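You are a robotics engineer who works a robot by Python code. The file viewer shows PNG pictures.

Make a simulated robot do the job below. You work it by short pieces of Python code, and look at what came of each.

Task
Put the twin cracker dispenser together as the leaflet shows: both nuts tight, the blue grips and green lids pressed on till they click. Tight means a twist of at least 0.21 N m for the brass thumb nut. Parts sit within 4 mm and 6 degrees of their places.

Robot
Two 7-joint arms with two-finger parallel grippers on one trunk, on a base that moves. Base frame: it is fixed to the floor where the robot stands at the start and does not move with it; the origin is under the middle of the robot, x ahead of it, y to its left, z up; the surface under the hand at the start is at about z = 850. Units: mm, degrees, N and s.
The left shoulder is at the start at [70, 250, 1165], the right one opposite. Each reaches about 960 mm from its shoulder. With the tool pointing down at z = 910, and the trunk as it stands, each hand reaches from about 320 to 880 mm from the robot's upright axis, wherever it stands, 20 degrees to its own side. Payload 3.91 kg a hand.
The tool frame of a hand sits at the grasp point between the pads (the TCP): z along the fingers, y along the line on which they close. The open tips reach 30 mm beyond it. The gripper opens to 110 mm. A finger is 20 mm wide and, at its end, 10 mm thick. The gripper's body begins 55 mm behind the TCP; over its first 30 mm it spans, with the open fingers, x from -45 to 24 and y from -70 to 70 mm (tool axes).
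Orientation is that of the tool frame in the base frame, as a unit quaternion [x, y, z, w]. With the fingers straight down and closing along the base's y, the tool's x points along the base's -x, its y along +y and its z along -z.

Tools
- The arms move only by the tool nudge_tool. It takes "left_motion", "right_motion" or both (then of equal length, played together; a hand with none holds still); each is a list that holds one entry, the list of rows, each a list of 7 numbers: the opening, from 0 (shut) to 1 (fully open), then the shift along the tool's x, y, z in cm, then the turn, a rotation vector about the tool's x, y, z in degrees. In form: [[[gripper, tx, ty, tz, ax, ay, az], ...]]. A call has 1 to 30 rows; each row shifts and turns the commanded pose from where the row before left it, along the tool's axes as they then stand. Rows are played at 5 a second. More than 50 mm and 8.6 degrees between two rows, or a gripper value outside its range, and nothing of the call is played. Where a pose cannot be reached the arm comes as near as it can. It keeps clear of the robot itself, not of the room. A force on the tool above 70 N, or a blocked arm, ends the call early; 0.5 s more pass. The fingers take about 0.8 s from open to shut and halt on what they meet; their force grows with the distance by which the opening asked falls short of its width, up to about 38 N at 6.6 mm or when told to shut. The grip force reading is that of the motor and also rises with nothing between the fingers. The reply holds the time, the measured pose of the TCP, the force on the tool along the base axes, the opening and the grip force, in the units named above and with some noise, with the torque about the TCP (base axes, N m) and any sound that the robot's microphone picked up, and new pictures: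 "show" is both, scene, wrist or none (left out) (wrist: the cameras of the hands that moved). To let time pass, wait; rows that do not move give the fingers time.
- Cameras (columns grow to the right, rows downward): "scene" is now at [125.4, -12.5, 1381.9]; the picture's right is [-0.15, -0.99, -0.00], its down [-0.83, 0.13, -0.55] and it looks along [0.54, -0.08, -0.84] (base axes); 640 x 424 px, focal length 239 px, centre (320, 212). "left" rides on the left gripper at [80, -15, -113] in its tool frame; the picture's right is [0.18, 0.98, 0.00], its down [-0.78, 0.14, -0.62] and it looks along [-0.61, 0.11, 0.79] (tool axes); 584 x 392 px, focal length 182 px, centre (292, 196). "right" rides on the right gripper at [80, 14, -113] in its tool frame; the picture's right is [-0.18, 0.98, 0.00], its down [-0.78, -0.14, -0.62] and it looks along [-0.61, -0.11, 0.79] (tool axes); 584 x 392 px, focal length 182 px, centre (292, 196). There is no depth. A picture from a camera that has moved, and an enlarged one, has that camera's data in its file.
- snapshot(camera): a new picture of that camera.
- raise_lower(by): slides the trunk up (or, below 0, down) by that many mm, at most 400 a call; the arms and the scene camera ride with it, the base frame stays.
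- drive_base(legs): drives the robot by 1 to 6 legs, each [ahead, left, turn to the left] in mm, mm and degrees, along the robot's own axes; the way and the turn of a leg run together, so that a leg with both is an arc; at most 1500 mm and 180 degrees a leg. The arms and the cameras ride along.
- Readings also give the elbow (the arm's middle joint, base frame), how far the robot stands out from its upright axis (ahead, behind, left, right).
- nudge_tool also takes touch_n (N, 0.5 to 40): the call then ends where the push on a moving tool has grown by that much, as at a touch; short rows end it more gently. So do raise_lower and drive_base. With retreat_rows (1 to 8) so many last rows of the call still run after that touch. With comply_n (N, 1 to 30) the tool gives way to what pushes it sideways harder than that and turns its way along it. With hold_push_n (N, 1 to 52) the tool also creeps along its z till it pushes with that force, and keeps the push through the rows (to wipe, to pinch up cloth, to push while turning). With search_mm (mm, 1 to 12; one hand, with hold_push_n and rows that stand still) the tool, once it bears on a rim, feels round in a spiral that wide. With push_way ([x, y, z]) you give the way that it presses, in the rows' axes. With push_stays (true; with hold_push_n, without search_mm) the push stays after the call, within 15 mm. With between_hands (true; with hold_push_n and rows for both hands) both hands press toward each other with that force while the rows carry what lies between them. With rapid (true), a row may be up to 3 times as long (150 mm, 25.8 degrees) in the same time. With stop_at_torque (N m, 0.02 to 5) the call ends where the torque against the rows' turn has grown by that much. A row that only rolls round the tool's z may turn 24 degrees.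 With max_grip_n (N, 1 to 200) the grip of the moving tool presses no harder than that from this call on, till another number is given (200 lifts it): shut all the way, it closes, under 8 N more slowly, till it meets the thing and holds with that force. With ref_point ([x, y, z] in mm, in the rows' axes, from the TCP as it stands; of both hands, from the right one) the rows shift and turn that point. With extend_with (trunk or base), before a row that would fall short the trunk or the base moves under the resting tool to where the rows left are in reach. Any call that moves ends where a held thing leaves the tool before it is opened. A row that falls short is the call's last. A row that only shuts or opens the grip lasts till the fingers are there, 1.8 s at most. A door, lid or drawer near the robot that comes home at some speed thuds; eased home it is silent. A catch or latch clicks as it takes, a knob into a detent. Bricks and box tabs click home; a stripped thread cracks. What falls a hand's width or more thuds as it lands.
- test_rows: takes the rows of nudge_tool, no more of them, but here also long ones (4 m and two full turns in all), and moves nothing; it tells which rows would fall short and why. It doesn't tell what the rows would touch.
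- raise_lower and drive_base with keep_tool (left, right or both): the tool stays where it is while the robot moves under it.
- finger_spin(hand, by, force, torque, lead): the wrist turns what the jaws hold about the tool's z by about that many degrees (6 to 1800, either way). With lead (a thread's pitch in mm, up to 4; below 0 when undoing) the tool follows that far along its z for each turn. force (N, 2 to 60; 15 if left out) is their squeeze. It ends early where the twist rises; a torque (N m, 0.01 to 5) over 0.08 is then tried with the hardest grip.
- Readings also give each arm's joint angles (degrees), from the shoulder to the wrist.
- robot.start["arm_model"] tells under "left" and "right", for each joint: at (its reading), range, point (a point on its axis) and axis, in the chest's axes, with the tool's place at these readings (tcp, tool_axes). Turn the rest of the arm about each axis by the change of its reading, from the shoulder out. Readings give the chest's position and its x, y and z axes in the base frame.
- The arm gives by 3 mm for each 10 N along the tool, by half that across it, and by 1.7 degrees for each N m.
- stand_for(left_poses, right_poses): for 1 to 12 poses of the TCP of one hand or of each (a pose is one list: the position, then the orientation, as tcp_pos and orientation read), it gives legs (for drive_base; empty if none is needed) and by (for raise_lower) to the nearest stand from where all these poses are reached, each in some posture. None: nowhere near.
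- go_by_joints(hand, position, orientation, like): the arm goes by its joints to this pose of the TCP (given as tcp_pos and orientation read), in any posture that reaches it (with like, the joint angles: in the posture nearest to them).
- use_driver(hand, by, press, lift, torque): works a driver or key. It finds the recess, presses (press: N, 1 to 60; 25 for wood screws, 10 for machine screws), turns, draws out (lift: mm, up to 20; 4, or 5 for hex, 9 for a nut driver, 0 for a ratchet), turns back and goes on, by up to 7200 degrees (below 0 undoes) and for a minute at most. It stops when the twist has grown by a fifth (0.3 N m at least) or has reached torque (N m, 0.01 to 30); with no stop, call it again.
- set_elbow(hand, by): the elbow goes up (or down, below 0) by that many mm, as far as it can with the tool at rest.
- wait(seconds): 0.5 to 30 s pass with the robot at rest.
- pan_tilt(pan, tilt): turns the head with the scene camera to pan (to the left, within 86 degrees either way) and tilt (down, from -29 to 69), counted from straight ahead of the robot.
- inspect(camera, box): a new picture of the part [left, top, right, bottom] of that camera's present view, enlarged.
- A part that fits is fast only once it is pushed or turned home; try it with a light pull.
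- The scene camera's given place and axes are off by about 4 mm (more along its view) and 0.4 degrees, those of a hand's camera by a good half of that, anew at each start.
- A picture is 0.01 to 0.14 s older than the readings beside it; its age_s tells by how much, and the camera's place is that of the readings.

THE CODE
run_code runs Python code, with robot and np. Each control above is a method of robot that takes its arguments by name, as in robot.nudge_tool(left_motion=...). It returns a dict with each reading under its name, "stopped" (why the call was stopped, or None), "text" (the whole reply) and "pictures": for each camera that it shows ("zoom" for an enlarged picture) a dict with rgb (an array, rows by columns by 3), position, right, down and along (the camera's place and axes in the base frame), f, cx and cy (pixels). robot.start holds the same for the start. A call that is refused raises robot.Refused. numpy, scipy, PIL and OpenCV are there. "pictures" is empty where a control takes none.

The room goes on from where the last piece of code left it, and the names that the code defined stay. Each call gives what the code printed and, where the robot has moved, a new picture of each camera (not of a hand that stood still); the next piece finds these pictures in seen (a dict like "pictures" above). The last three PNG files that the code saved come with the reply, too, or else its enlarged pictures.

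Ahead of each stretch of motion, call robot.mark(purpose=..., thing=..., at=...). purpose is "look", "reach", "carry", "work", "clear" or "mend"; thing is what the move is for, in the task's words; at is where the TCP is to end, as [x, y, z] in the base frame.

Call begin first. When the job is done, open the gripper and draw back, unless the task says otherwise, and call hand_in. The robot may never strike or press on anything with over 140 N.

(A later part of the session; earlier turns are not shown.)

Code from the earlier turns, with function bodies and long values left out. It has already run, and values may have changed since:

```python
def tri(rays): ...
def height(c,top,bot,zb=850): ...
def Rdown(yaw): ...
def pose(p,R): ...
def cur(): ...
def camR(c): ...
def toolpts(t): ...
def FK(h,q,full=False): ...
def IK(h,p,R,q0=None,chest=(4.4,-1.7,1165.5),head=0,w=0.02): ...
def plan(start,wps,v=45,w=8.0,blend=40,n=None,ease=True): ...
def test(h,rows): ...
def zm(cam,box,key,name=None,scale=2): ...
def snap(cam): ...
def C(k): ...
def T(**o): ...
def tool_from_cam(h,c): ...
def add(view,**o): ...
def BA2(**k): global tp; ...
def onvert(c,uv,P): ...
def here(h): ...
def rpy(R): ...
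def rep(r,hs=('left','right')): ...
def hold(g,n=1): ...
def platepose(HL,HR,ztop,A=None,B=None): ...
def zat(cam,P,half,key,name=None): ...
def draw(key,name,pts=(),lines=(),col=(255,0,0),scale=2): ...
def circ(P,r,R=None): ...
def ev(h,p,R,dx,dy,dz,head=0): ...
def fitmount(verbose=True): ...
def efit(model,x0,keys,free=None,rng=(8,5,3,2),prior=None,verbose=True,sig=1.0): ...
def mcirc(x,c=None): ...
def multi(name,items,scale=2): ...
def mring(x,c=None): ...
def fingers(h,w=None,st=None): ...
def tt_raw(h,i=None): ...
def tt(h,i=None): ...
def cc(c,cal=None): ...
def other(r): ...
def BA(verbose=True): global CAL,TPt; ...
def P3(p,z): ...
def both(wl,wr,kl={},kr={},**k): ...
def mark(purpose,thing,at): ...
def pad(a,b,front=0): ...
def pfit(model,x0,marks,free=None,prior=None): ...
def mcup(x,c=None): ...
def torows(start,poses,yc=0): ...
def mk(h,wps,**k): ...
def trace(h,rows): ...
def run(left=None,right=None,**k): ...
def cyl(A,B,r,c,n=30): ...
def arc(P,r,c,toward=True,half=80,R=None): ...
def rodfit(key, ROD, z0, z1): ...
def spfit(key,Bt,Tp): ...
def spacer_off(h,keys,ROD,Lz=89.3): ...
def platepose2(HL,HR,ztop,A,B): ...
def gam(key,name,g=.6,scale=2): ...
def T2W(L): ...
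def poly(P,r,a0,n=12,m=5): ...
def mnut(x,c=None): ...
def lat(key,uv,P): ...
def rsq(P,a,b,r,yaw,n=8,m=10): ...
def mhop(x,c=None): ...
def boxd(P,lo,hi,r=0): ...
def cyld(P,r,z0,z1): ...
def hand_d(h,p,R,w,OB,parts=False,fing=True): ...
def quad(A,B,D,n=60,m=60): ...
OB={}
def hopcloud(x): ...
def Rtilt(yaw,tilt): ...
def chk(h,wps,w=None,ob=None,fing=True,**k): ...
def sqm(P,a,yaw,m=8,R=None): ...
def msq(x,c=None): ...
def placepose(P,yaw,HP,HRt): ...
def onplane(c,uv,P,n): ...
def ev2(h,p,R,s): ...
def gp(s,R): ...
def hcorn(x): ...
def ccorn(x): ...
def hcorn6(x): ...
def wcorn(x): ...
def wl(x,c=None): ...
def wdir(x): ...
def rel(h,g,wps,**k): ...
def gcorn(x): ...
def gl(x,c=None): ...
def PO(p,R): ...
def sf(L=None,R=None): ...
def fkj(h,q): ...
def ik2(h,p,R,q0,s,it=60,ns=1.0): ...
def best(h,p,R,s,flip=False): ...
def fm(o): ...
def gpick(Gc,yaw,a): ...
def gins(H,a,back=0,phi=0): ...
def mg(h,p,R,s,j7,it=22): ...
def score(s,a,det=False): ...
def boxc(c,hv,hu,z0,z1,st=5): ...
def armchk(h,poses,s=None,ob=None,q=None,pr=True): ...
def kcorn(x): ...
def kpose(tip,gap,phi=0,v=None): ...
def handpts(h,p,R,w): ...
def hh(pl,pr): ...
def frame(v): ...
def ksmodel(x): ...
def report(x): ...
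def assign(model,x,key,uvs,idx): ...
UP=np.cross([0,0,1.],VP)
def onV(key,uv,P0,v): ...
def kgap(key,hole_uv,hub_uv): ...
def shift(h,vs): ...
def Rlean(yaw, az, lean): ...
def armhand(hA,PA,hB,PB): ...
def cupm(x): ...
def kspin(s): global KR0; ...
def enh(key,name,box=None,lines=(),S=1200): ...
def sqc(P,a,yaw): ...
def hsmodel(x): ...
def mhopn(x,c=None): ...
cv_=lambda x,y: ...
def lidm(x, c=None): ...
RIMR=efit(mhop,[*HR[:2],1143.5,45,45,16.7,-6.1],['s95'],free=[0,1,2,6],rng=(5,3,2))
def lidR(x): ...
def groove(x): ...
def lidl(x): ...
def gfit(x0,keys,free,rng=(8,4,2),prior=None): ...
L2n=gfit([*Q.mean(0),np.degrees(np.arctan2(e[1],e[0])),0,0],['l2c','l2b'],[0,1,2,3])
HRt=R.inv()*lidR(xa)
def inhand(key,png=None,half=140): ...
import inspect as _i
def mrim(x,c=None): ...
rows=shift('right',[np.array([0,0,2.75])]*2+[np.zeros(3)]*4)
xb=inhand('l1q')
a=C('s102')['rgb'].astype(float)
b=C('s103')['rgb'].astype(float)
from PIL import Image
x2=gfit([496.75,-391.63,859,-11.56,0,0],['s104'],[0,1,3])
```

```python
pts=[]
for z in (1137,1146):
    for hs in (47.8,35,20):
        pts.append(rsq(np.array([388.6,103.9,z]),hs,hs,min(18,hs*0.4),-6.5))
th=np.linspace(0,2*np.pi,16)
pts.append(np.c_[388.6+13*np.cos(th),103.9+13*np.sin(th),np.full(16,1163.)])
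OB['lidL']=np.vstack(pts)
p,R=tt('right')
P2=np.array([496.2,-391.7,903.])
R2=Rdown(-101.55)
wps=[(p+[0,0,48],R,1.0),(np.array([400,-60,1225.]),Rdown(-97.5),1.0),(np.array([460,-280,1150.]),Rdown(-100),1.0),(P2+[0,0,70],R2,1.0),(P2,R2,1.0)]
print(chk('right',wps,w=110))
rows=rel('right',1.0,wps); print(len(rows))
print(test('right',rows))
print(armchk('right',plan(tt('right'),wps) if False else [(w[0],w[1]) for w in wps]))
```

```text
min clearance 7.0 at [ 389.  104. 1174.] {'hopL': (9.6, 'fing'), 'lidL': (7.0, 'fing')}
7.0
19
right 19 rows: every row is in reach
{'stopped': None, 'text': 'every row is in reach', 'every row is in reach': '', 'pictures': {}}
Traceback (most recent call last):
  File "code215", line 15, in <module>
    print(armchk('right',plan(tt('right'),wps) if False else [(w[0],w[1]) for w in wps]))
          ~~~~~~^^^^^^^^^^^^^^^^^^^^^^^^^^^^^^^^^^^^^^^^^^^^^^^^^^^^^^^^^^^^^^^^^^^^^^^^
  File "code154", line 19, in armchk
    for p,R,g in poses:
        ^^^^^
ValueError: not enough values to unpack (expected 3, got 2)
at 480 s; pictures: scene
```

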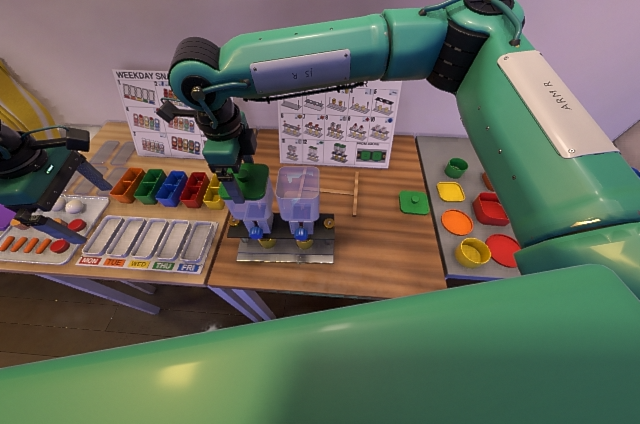

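```python
print(armchk('right',plan((p,R,1.0),wps)))
```

```text
worst margin (np.float64(0.0), 26, np.int64(6), 191, 'lidL') worst forearm (np.float64(0.0), 40, np.int64(3), 161, 'lids') max err 0.0 q end [  78.   60. -107.   93.  -98.   63.  -38.]
[  77.86   60.01 -107.41   93.45  -98.4    62.8   -37.76]
at 480 s; pictures: none, as the robot has not moved
```

```python
mark('work','green lid',[388.6,104.2,1168.5])
r=run(right=shift('right',[np.array([0,0,-1.5]),np.array([0,0,-1.3]),np.zeros(3)]),max_grip_n=24)
p,R=tt('right')
wps[0]=(p+[0,0,50],R,1.0)
mark('clear','green lid',wps[0][0])
rows=rel('right',1.0,wps)
mark('reach','second green lid',P2)
r=run(right=rows)
zat('right',np.array([496,-391.7,859.]),110,'l2a','l2a.png')
zat('scene',np.array([388,50,1120.]),110,'s105','s105.png')
x2=gfit([496.2,-391.7,859,-11.56,0,0],['l2a'],[0,1,2,3]); print(x2)
x2b=gfit([496.2,-391.7,859,-11.56,0,0],['l2a','s104'],[0,1,2,3]); print(x2b)
```

```text
right meas-pred [-0.19 -0.45  1.42] rot [-0.   -0.16  0.  ]
t 480.4 stopped: None
right [ 388.59  103.9  1168.44] rpy [  0.41  -0.2  -96.48] F [1.0, -0.8, 2.9] T [-0.02, -0.07, 0.0] w 94.8 gf 21.7 
   q [99.3, 6.3, -93.2, 97.7, -81.7, 86.8, 11.4] elb [394.6, -266.1, 1377.4]
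right meas-pred [-2.17  1.61 -2.88] rot [0.31 0.28 0.24]
t 485.4 stopped: None
right [ 494.21 -390.22  900.35] rpy [  -0.34    0.25 -101.31] F [-0.4, -0.4, 0.3] T [-0.01, 0.02, 0.01] w 109.7 gf 0.1 
   q [75.1, 60.6, -103.7, 94.4, -99.9, 64.1, -37.9] elb [226.4, -592.7, 1255.4]
[ 496.82 -391.87  858.83  -11.64    0.      0.  ] n [118] rms 0.18
[ 496.82 -391.87  858.83  -11.64    0.      0.  ]
[ 496.81 -391.9   858.81  -11.64    0.      0.  ] n [118, 70] rms 0.26
[ 496.81 -391.9   858.81  -11.64    0.      0.  ]
at 485 s; pictures: scene, right, l2a.png, s105.png
```

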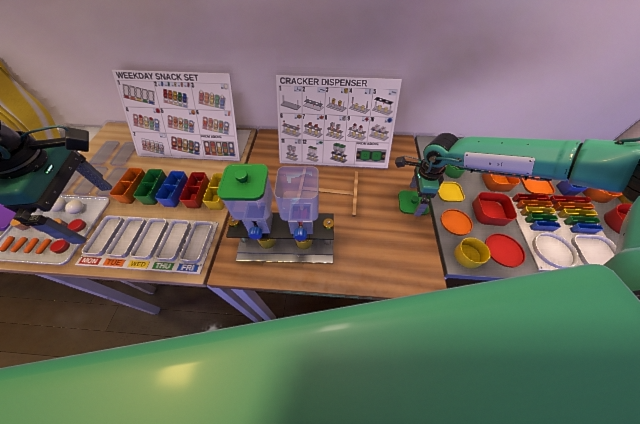

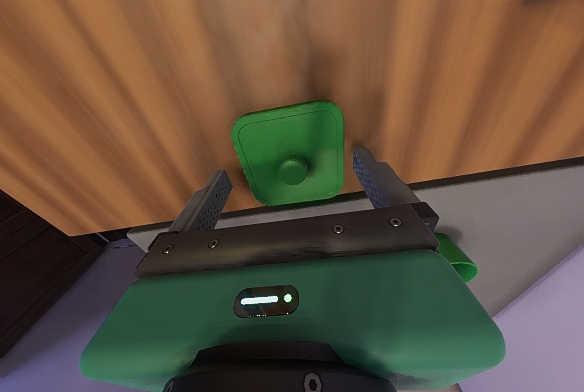

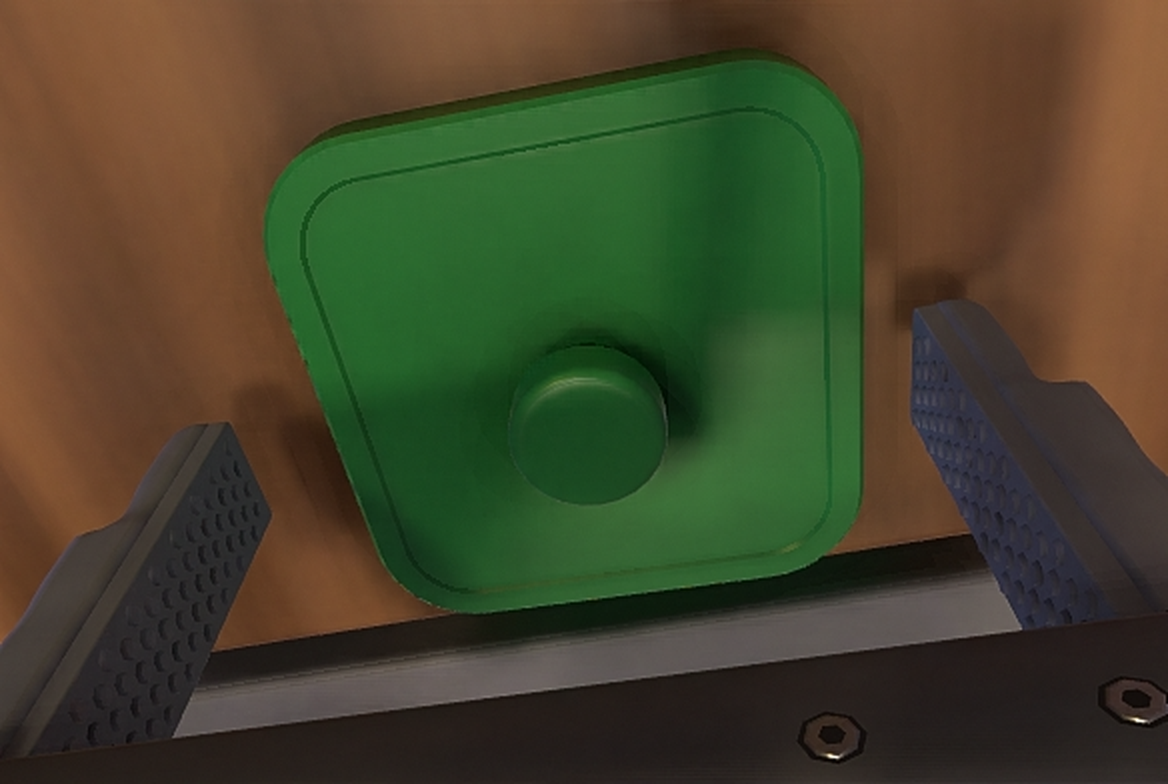

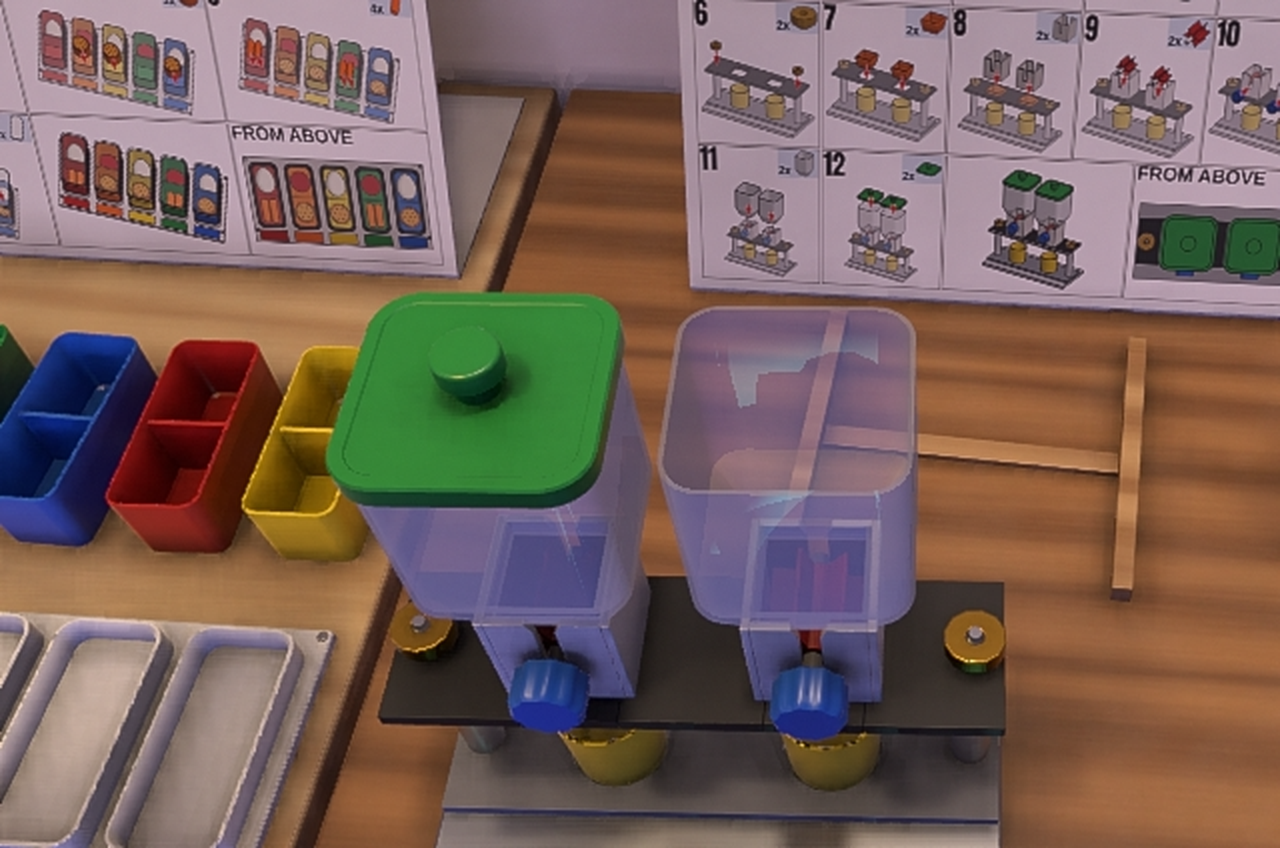

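```python
p,R=tt('right')
Pg=np.array([496.4,-391.6,881.0]); Rg=Rdown(-101.62)
mark('reach','second green lid',Pg)
rows=mk('right',[(np.r_[Pg[:2],892.],Rg,1.0),(Pg,Rg,1.0)],v=6,blend=4); print(len(rows))
r=run(right=rows,touch_n=5)
zat('right',np.array([496,-391.7,859.]),130,'l2b','l2b.png')
x2=gfit(x2b,['l2b'],[0,1,2,3]); p,R=tt('right'); print(R.inv().apply(x2[:3]-p))
```

```text
5
right meas-pred [ 0.11 -0.32  1.31] rot [-0.18 -0.05 -0.13]
t 486.8 stopped: None
right [ 496.47 -391.78  881.76] rpy [   0.09   -0.17 -101.75] F [0.4, 0.0, -0.3] T [0.01, 0.03, 0.01] w 109.7 gf 0.1 
   q [73.5, 59.5, -104.0, 92.7, -101.2, 62.4, -37.1] elb [231.9, -591.0, 1248.4]
[ 497.46 -391.89  858.74  -11.56    0.      0.  ] n [121] rms 0.32
[ 0.16  0.96 23.02]
at 487 s; pictures: scene, right, l2b.png
```

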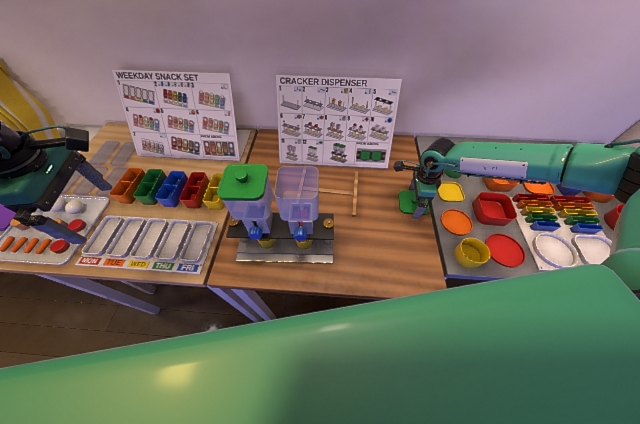

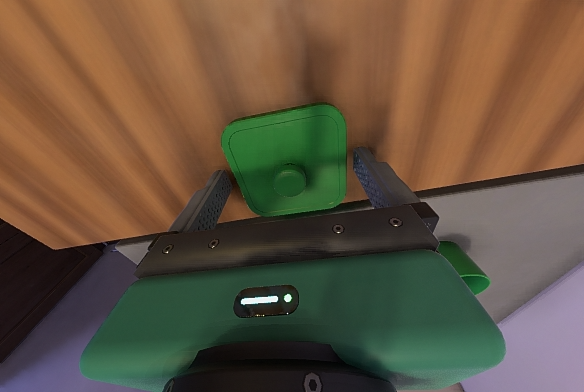

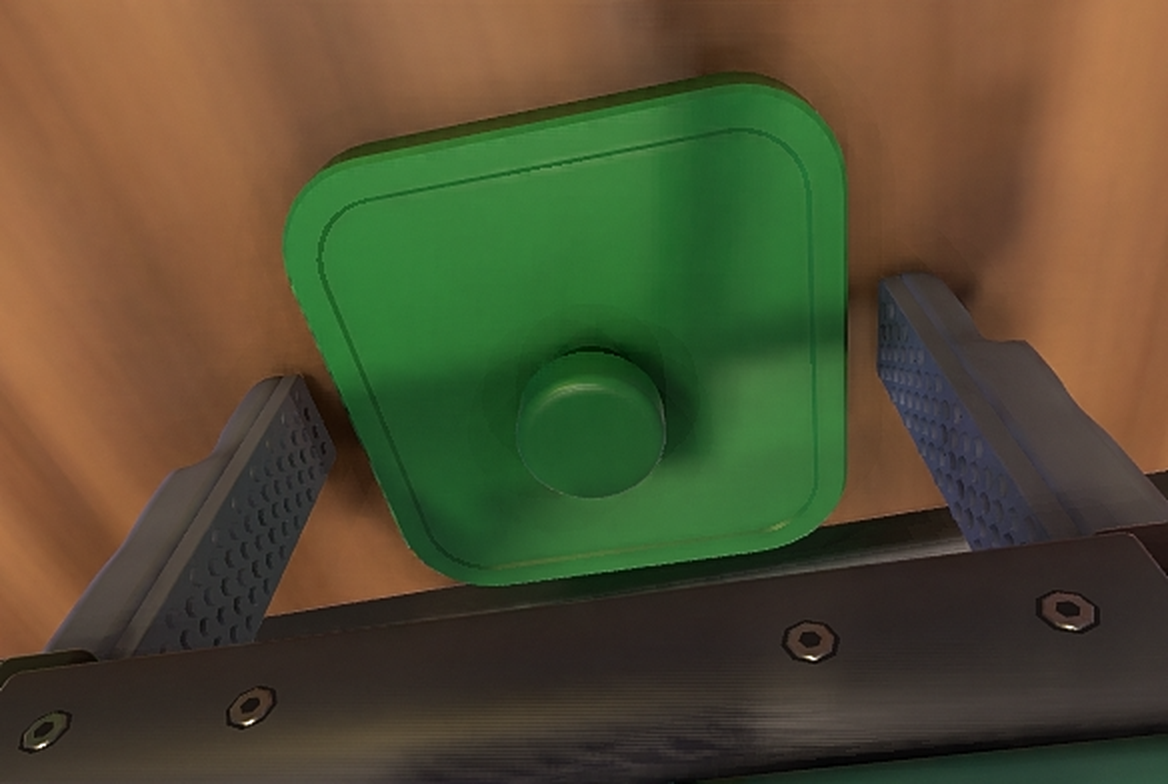

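```python
rows=[[0.0,0,0.05,0.06,0,0,0]]+[[0.0,0,0,0,0,0,0]]*5
r=run(right=rows,max_grip_n=24)
xb=inhand('l2c','l2c.png'); print(xb)
```

```text
right meas-pred [-0.31  0.05 -0.83] rot [-0.04  0.17 -0.07]
t 488.8 stopped: None
right [ 496.82 -391.86  880.79] rpy [  -0.07   -0.24 -101.82] F [0.8, 0.0, 0.0] T [0.04, -0.01, -0.01] w 94.7 gf 21.9 
   q [73.4, 59.3, -104.0, 92.4, -101.0, 62.5, -37.2] elb [234.7, -588.1, 1249.2]
[ 496.81 -392.01  858.86  -11.58    0.3    -0.13] n [100] rms 0.22
in tool [-0.05  0.05 21.94] rot vs pick [ 0.44 -0.36  0.28]
[ 496.81 -392.01  858.86  -11.58    0.3    -0.13]
at 489 s; pictures: scene, right, l2c.png
```

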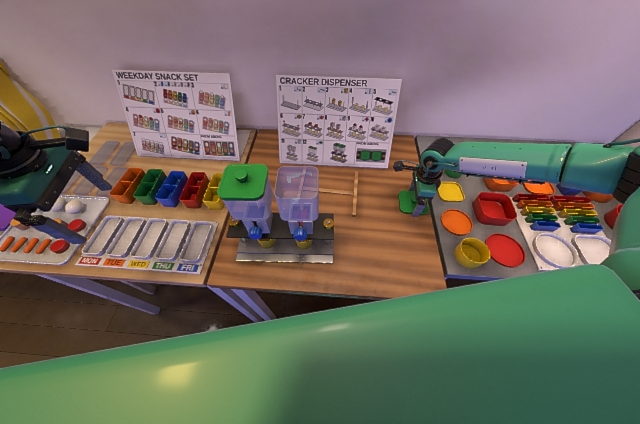

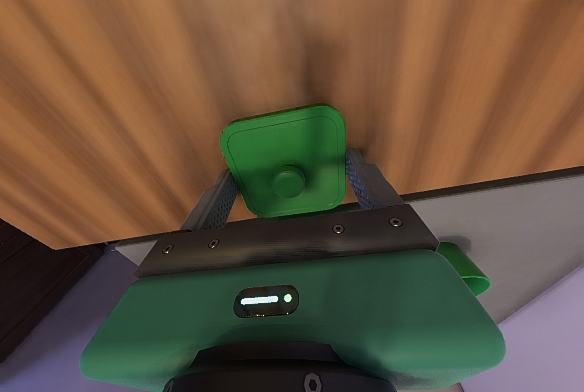

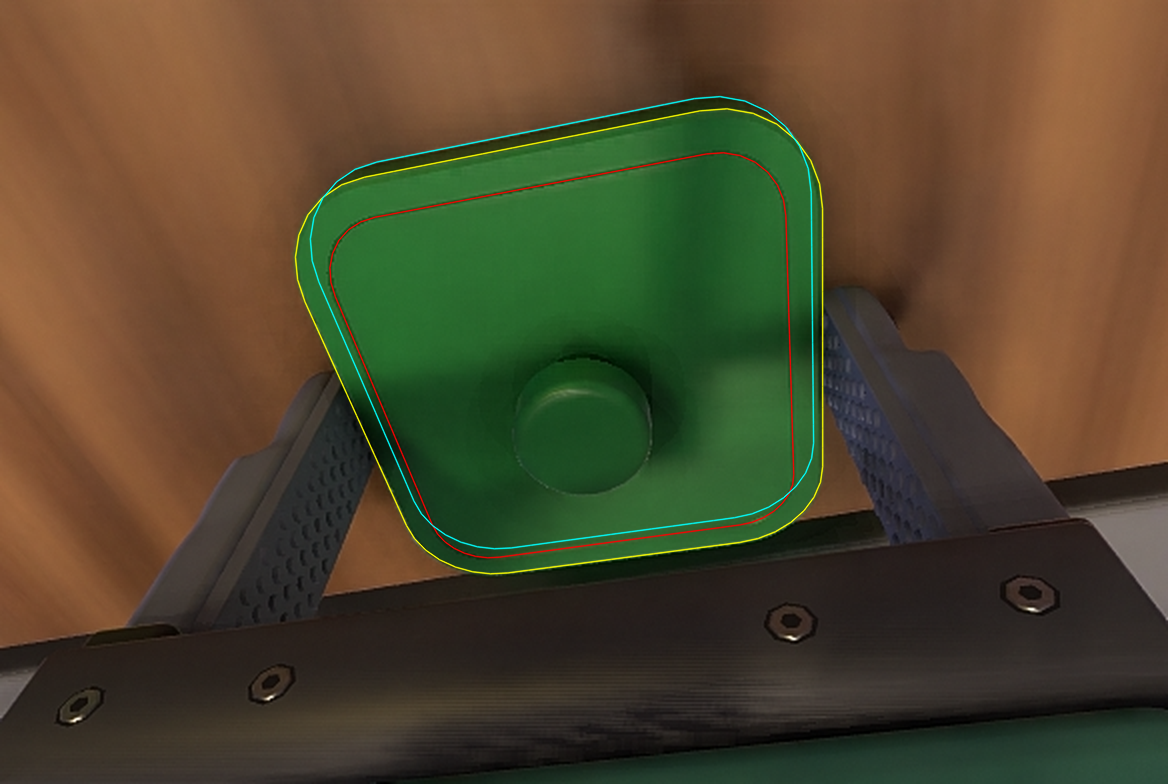

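```python
p,R=tt('right')
HP=R.inv().apply(xb[:3]-p); print(HP)
zat('scene',np.array([381,45,1143.]),80,'s106')
xl=gfit([388.6,103.9,1146,-6.5,0,0],['s106'],[0,1,3])
xrr=efit(mhop,RIMR.copy(),['s106'],[0,1,6],rng=(3,2)); print(xrr)
draw('s106','o2.png',lines=list(lidl(xl))+mrim(np.r_[RIMR[:3],RIMR[6]]))
Ph=np.array([375.9,-8.6,1143.4+24])-7*UP
Pt,Rt=placepose(Ph,-6.2,HP,HRt); print(Pt,rpy(Rt))
wps=[(p+[0,0,70],R,0.0),(np.array([462,-290,1130.]),Rdown(-100),0.0),(np.array([400,-150,1222.]),Rdown(-97.5),0.0),(Pt+[0,0,22],Rt,0.0),(Pt,Rt,0.0)]
pl=plan((p,R,0.0),wps,v=40)
# lid clearance
best=(1e9,None)
for pp,RR,g in pl:
    c=pp+RR.apply(HP)
    ring=np.vstack([rsq(c-[0,0,10],47.8,47.8,18,rpy(RR)[2]+90)])
    for k in ['hopR','lidL','nuts','plate','leaf1','leaf2','kR']:
        dd=np.sqrt(((ring[::4,None]-OB[k][None])**2).sum(-1)).min()
        if dd<40: print(np.round(c),k,round(dd,1))
print(chk('right',wps,w=95))
rows=mk('right',wps,v=40); print(len(rows)); test('right',rows); armchk('right',pl)
```

```text
[-0.05  0.05 21.94]
[ 389.49  104.05 1146.     -6.5     0.      0.  ] n [84] rms 0.26
[ 375.67   -8.8  1143.65   45.     45.     16.7    -6.26] med 0.24
[ 375.67   -8.8  1143.65   45.     45.     16.7    -6.26]
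[ 374.97  -15.44 1189.34] [  0.23  -0.12 -96.17]
[ 380.  -42. 1191.] hopR 39.2
[ 375.  -16. 1181.] hopR 29.0
[ 375.  -16. 1181.] lidL 35.3
[ 375.  -16. 1167.] hopR 15.6
[ 375.  -16. 1167.] lidL 27.0
min clearance 4.9 at [ 497. -392.  885.] {'table': (4.9, 'fing')}
4.9
17
right 17 rows: every row is in reach
worst margin (np.float64(0.0), 22, np.int64(6), 225, 'hopR') worst forearm (np.float64(0.0), 44, np.int64(3), 158, 'lids') max err 0.0 q end [104.  24. -95. 113. -78.  86.   9.]
at 489 s; pictures: scene, o2.png
```

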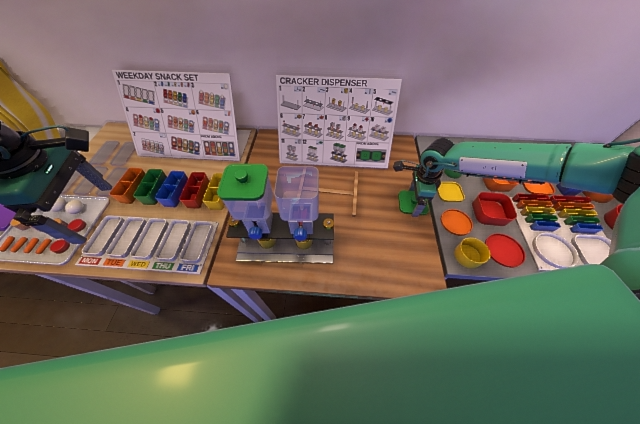

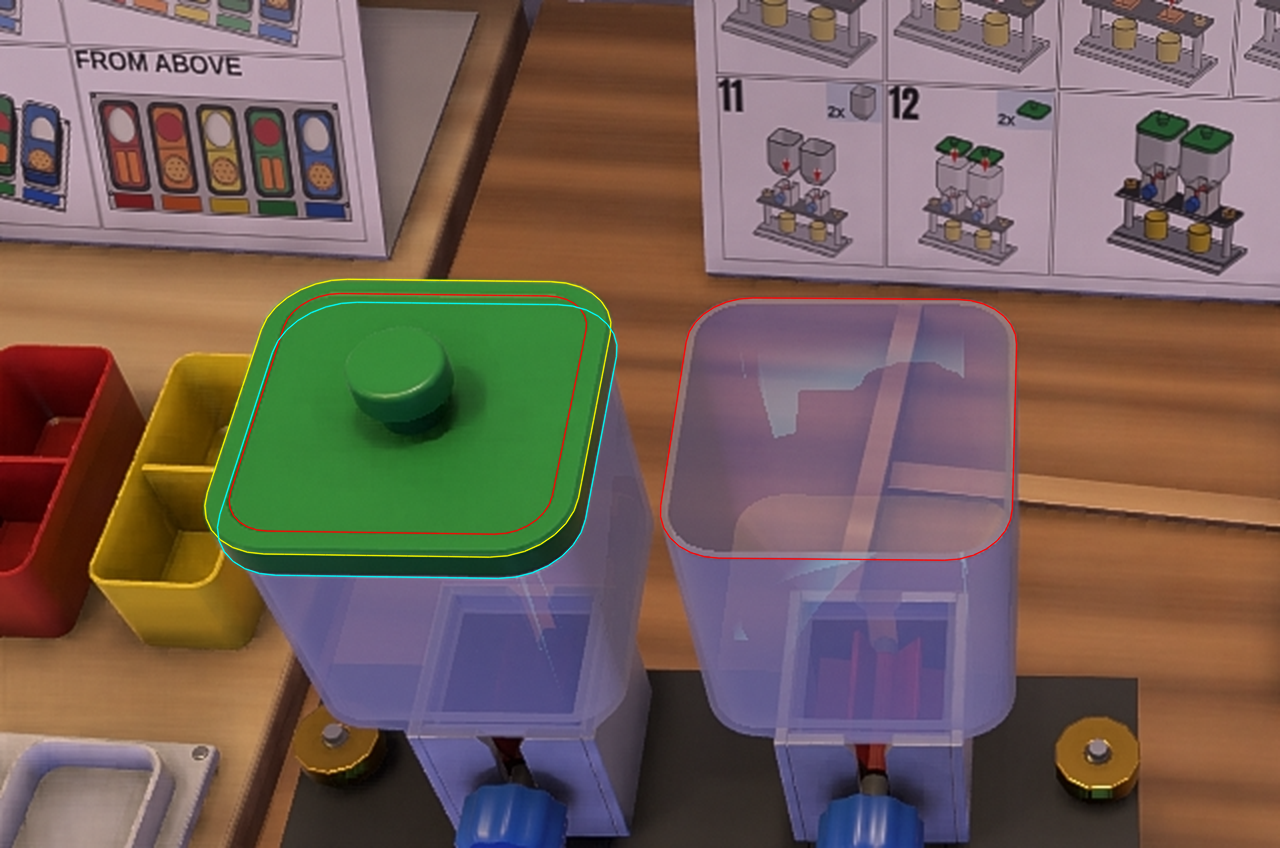

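```python
mark('carry','second green lid',Pt)
r=run(right=rows,max_grip_n=24)
xb=inhand('l2d'); print(xb)
mid=np.array([376,-9,1150.])
zat('right',mid+[5,45,-5],75,'l2e','l2e.png'); zat('scene',mid,60,'s107','s107.png')
```

```text
right meas-pred [ 1.55  0.23 -0.07] rot [-0.02 -0.35 -0.09]
t 492.6 stopped: None
right [ 376.38  -15.23 1189.27] rpy [  0.58  -0.11 -96.26] F [0.1, 0.3, 1.0] T [-0.01, 0.02, 0.0] w 94.7 gf 21.5 
   q [100.2, 23.6, -91.0, 113.9, -81.0, 89.3, 10.6] elb [376.5, -386.6, 1384.7]
[ 376.7   -15.33 1167.36   -6.09    0.36   -0.55] n [110] rms 0.13
in tool [-0.02  0.1  21.91] rot vs pick [ 0.4  -0.15  0.2 ]
[ 376.7   -15.33 1167.36   -6.09    0.36   -0.55]
at 493 s; pictures: scene, right, l2e.png, s107.png
```

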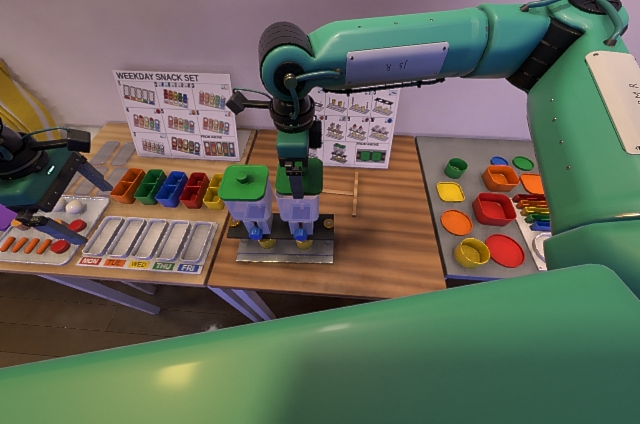

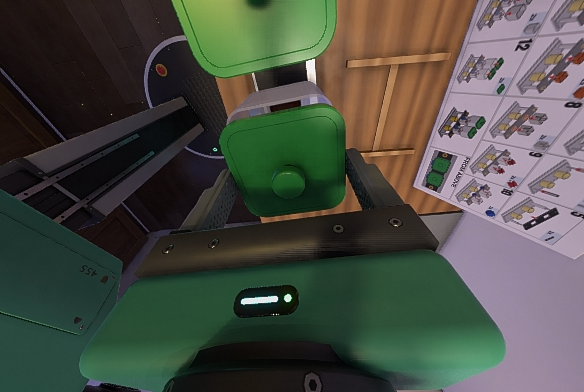

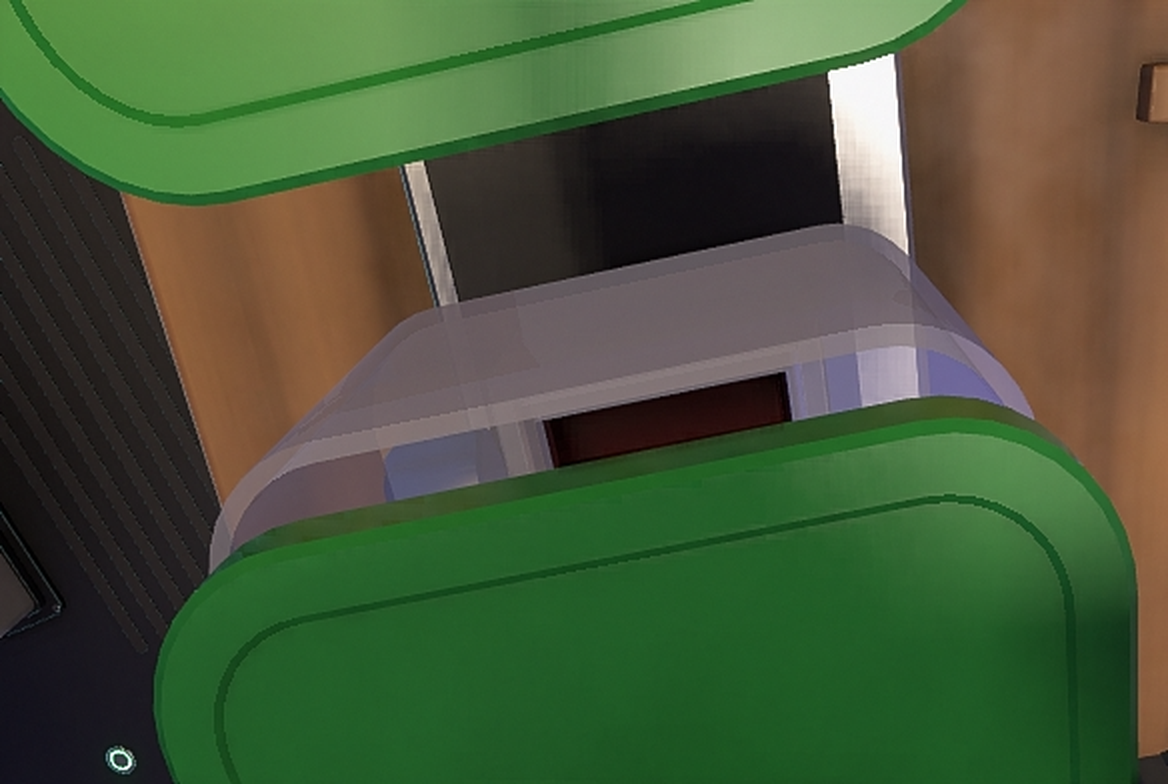

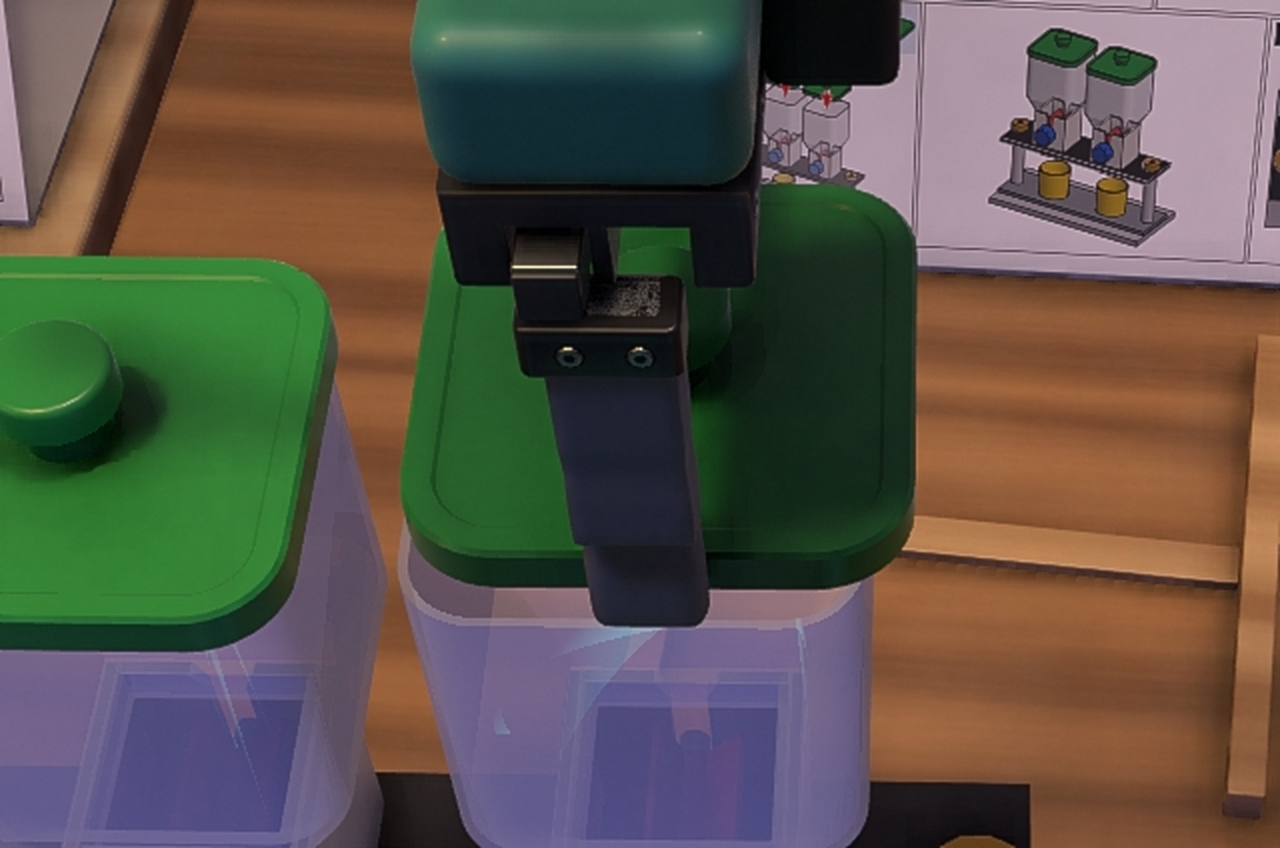

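```python
x0=np.r_[RIMR[:3],RIMR[6]]
mk_r=[('l2e',0,p) for p in [(209,560),(218,515),(260,465),(325,440),(620,378),(900,323),(975,340),(1025,400)]]
xr=pfit(mrim,x0,mk_r,free=[0,1,3])
xs=gfit(xb,['s107'],[0,1,3])
draw('l2e','o1.png',lines=list(lidl(xb))+mrim(xr))
draw('s107','o2.png',lines=list(lidl(xb))+mrim(x0))
```

```text
[ 376.25   -8.23 1143.65   -5.87] res [ 0.6  3.   0.4 -1.7 -2.1 -1.7  3.7  0.2]
[ 376.33  -15.59 1167.36   -6.03    0.36   -0.55] n [57] rms 0.12
at 493 s; pictures: o1.png, o2.png
```

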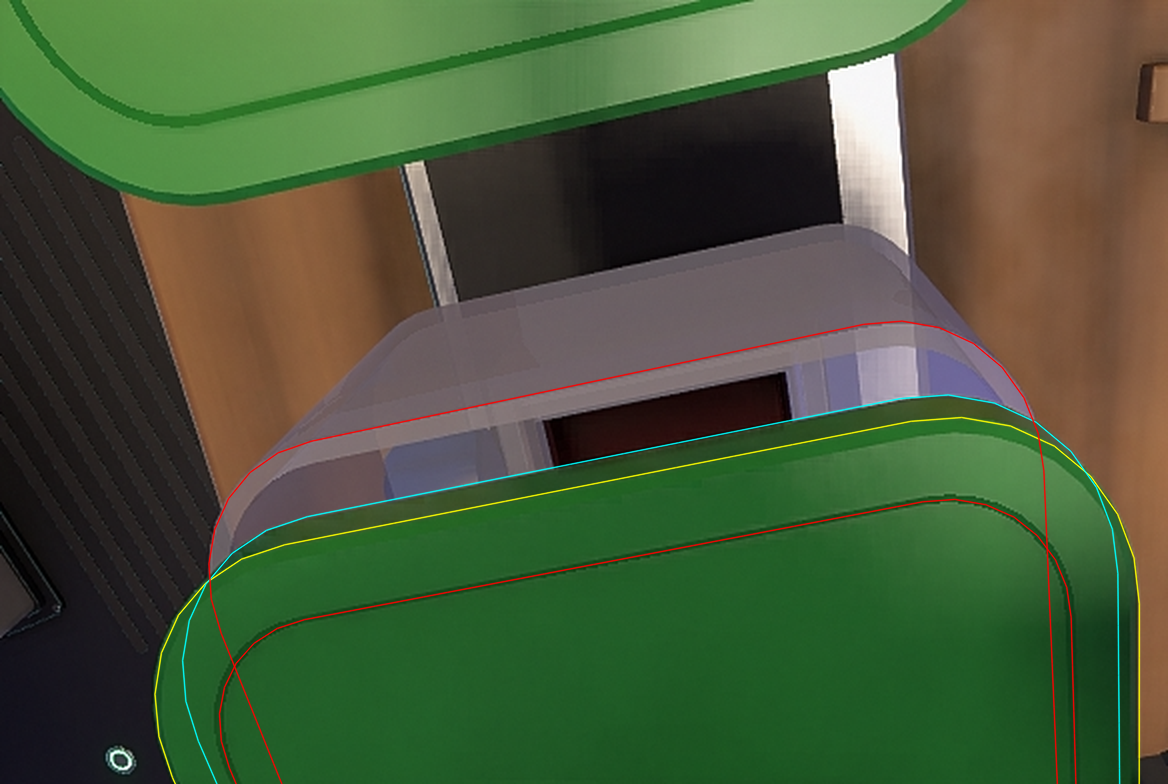

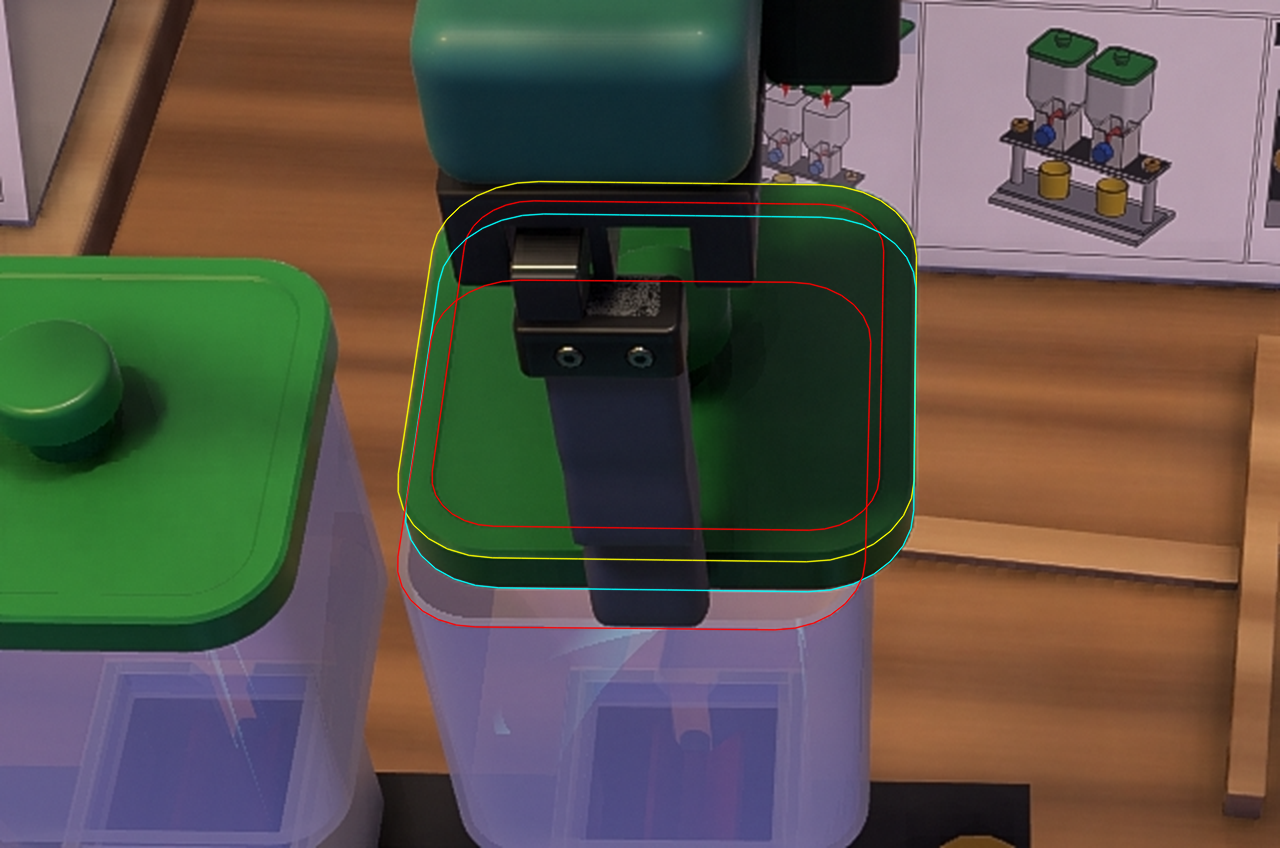

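```python
p,R=tt('right')
d=np.array([-0.5,6.4,-9.5]); Rn=Rdown(-96.3)
mark('carry','second green lid',p+d+[0,0,-11])
rows=mk('right',[(p+d*[1,1,0.7],Rn,0.0),(p+d,Rn,0.0)],v=5,blend=2); print(len(rows))
r=run(right=rows,max_grip_n=24)
xb=inhand('l2f'); print(xb)
zat('scene',mid,60,'s108','s108.png'); xs=gfit(xb,['s108'],[0,1,3])
```

```text
3
right meas-pred [ 0.12 -2.45  0.69] rot [ 0.26 -0.09 -0.02]
t 494.0 stopped: None
right [ 375.95  -10.2  1180.16] rpy [  0.07   0.27 -96.32] F [0.2, 0.5, 0.6] T [0.0, -0.01, 0.01] w 94.7 gf 21.3 
   q [99.2, 23.2, -91.4, 113.8, -81.7, 88.4, 10.8] elb [377.2, -382.7, 1378.8]
[ 376.09  -10.14 1158.24   -6.14    0.79   -0.13] n [108] rms 0.13
in tool [-0.02  0.11 21.92] rot vs pick [ 0.41 -0.2   0.2 ]
[ 376.09  -10.14 1158.24   -6.14    0.79   -0.13]
[ 374.49  -10.71 1158.24   -6.03    0.79   -0.13] n [58] rms 0.14
at 494 s; pictures: scene, right, s108.png
```

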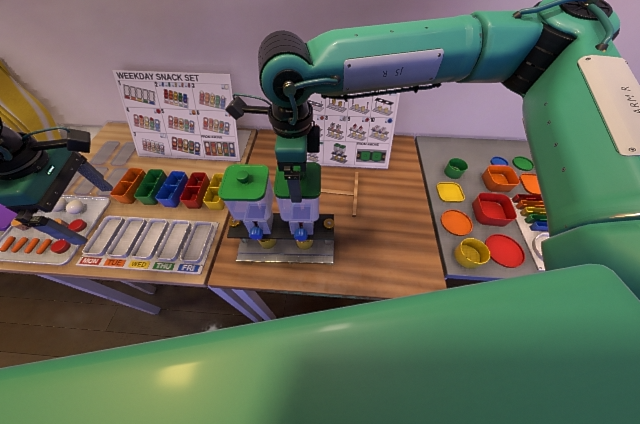

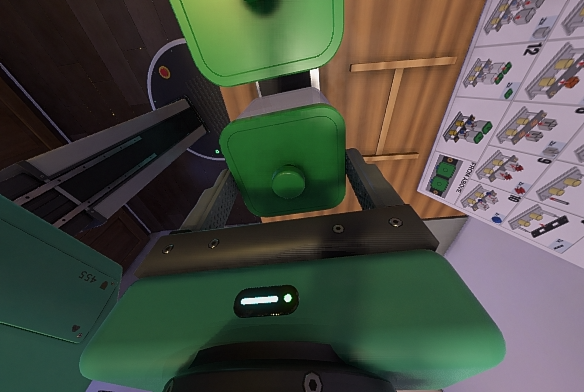

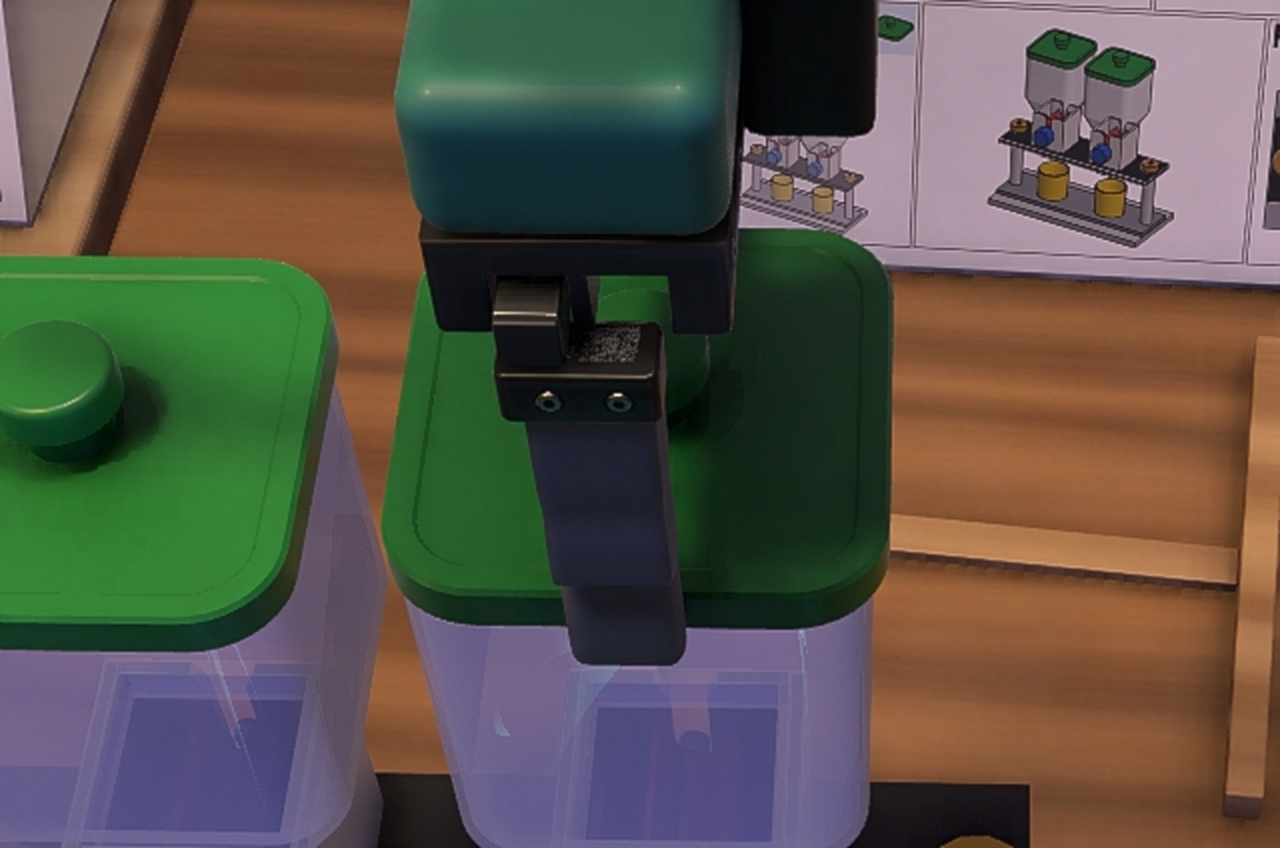

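```python
print(tt('right')[0], here('right')[0])
for i in range(2):
    xb=inhand('l2f'); 
    zat('scene',mid,60,'s108'); xs=gfit(xb,['s108'],[0,1,3]); xs2=gfit(xb,['s108'],[0,1,2,3])
zat('right',mid+[5,45,-5],75,'l2g')
draw('l2g','o1.png',lines=list(lidl(xb))+mrim(xr))
draw('s108','o2.png',lines=list(lidl(xb))+mrim(x0))
```

```text
[ 375.95  -10.2  1180.16] [ 375.95  -10.2  1180.16]
[ 376.09  -10.14 1158.22   -6.14    0.78   -0.08] n [108] rms 0.13
in tool [-0.03  0.1  21.93] rot vs pick [ 0.4  -0.16  0.21]
[ 374.49  -10.7  1158.22   -6.01    0.78   -0.08] n [59] rms 0.12
[ 374.83  -10.68 1157.83   -6.04    0.78   -0.08] n [59] rms 0.09
[ 376.08  -10.14 1158.24   -6.14    0.81   -0.14] n [107] rms 0.13
in tool [-0.02  0.1  21.92] rot vs pick [ 0.43 -0.22  0.21]
[ 374.48  -10.7  1158.24   -6.02    0.81   -0.14] n [58] rms 0.12
[ 374.8   -10.68 1157.87   -6.03    0.81   -0.14] n [58] rms 0.1
at 494 s; pictures: o1.png, o2.png
```

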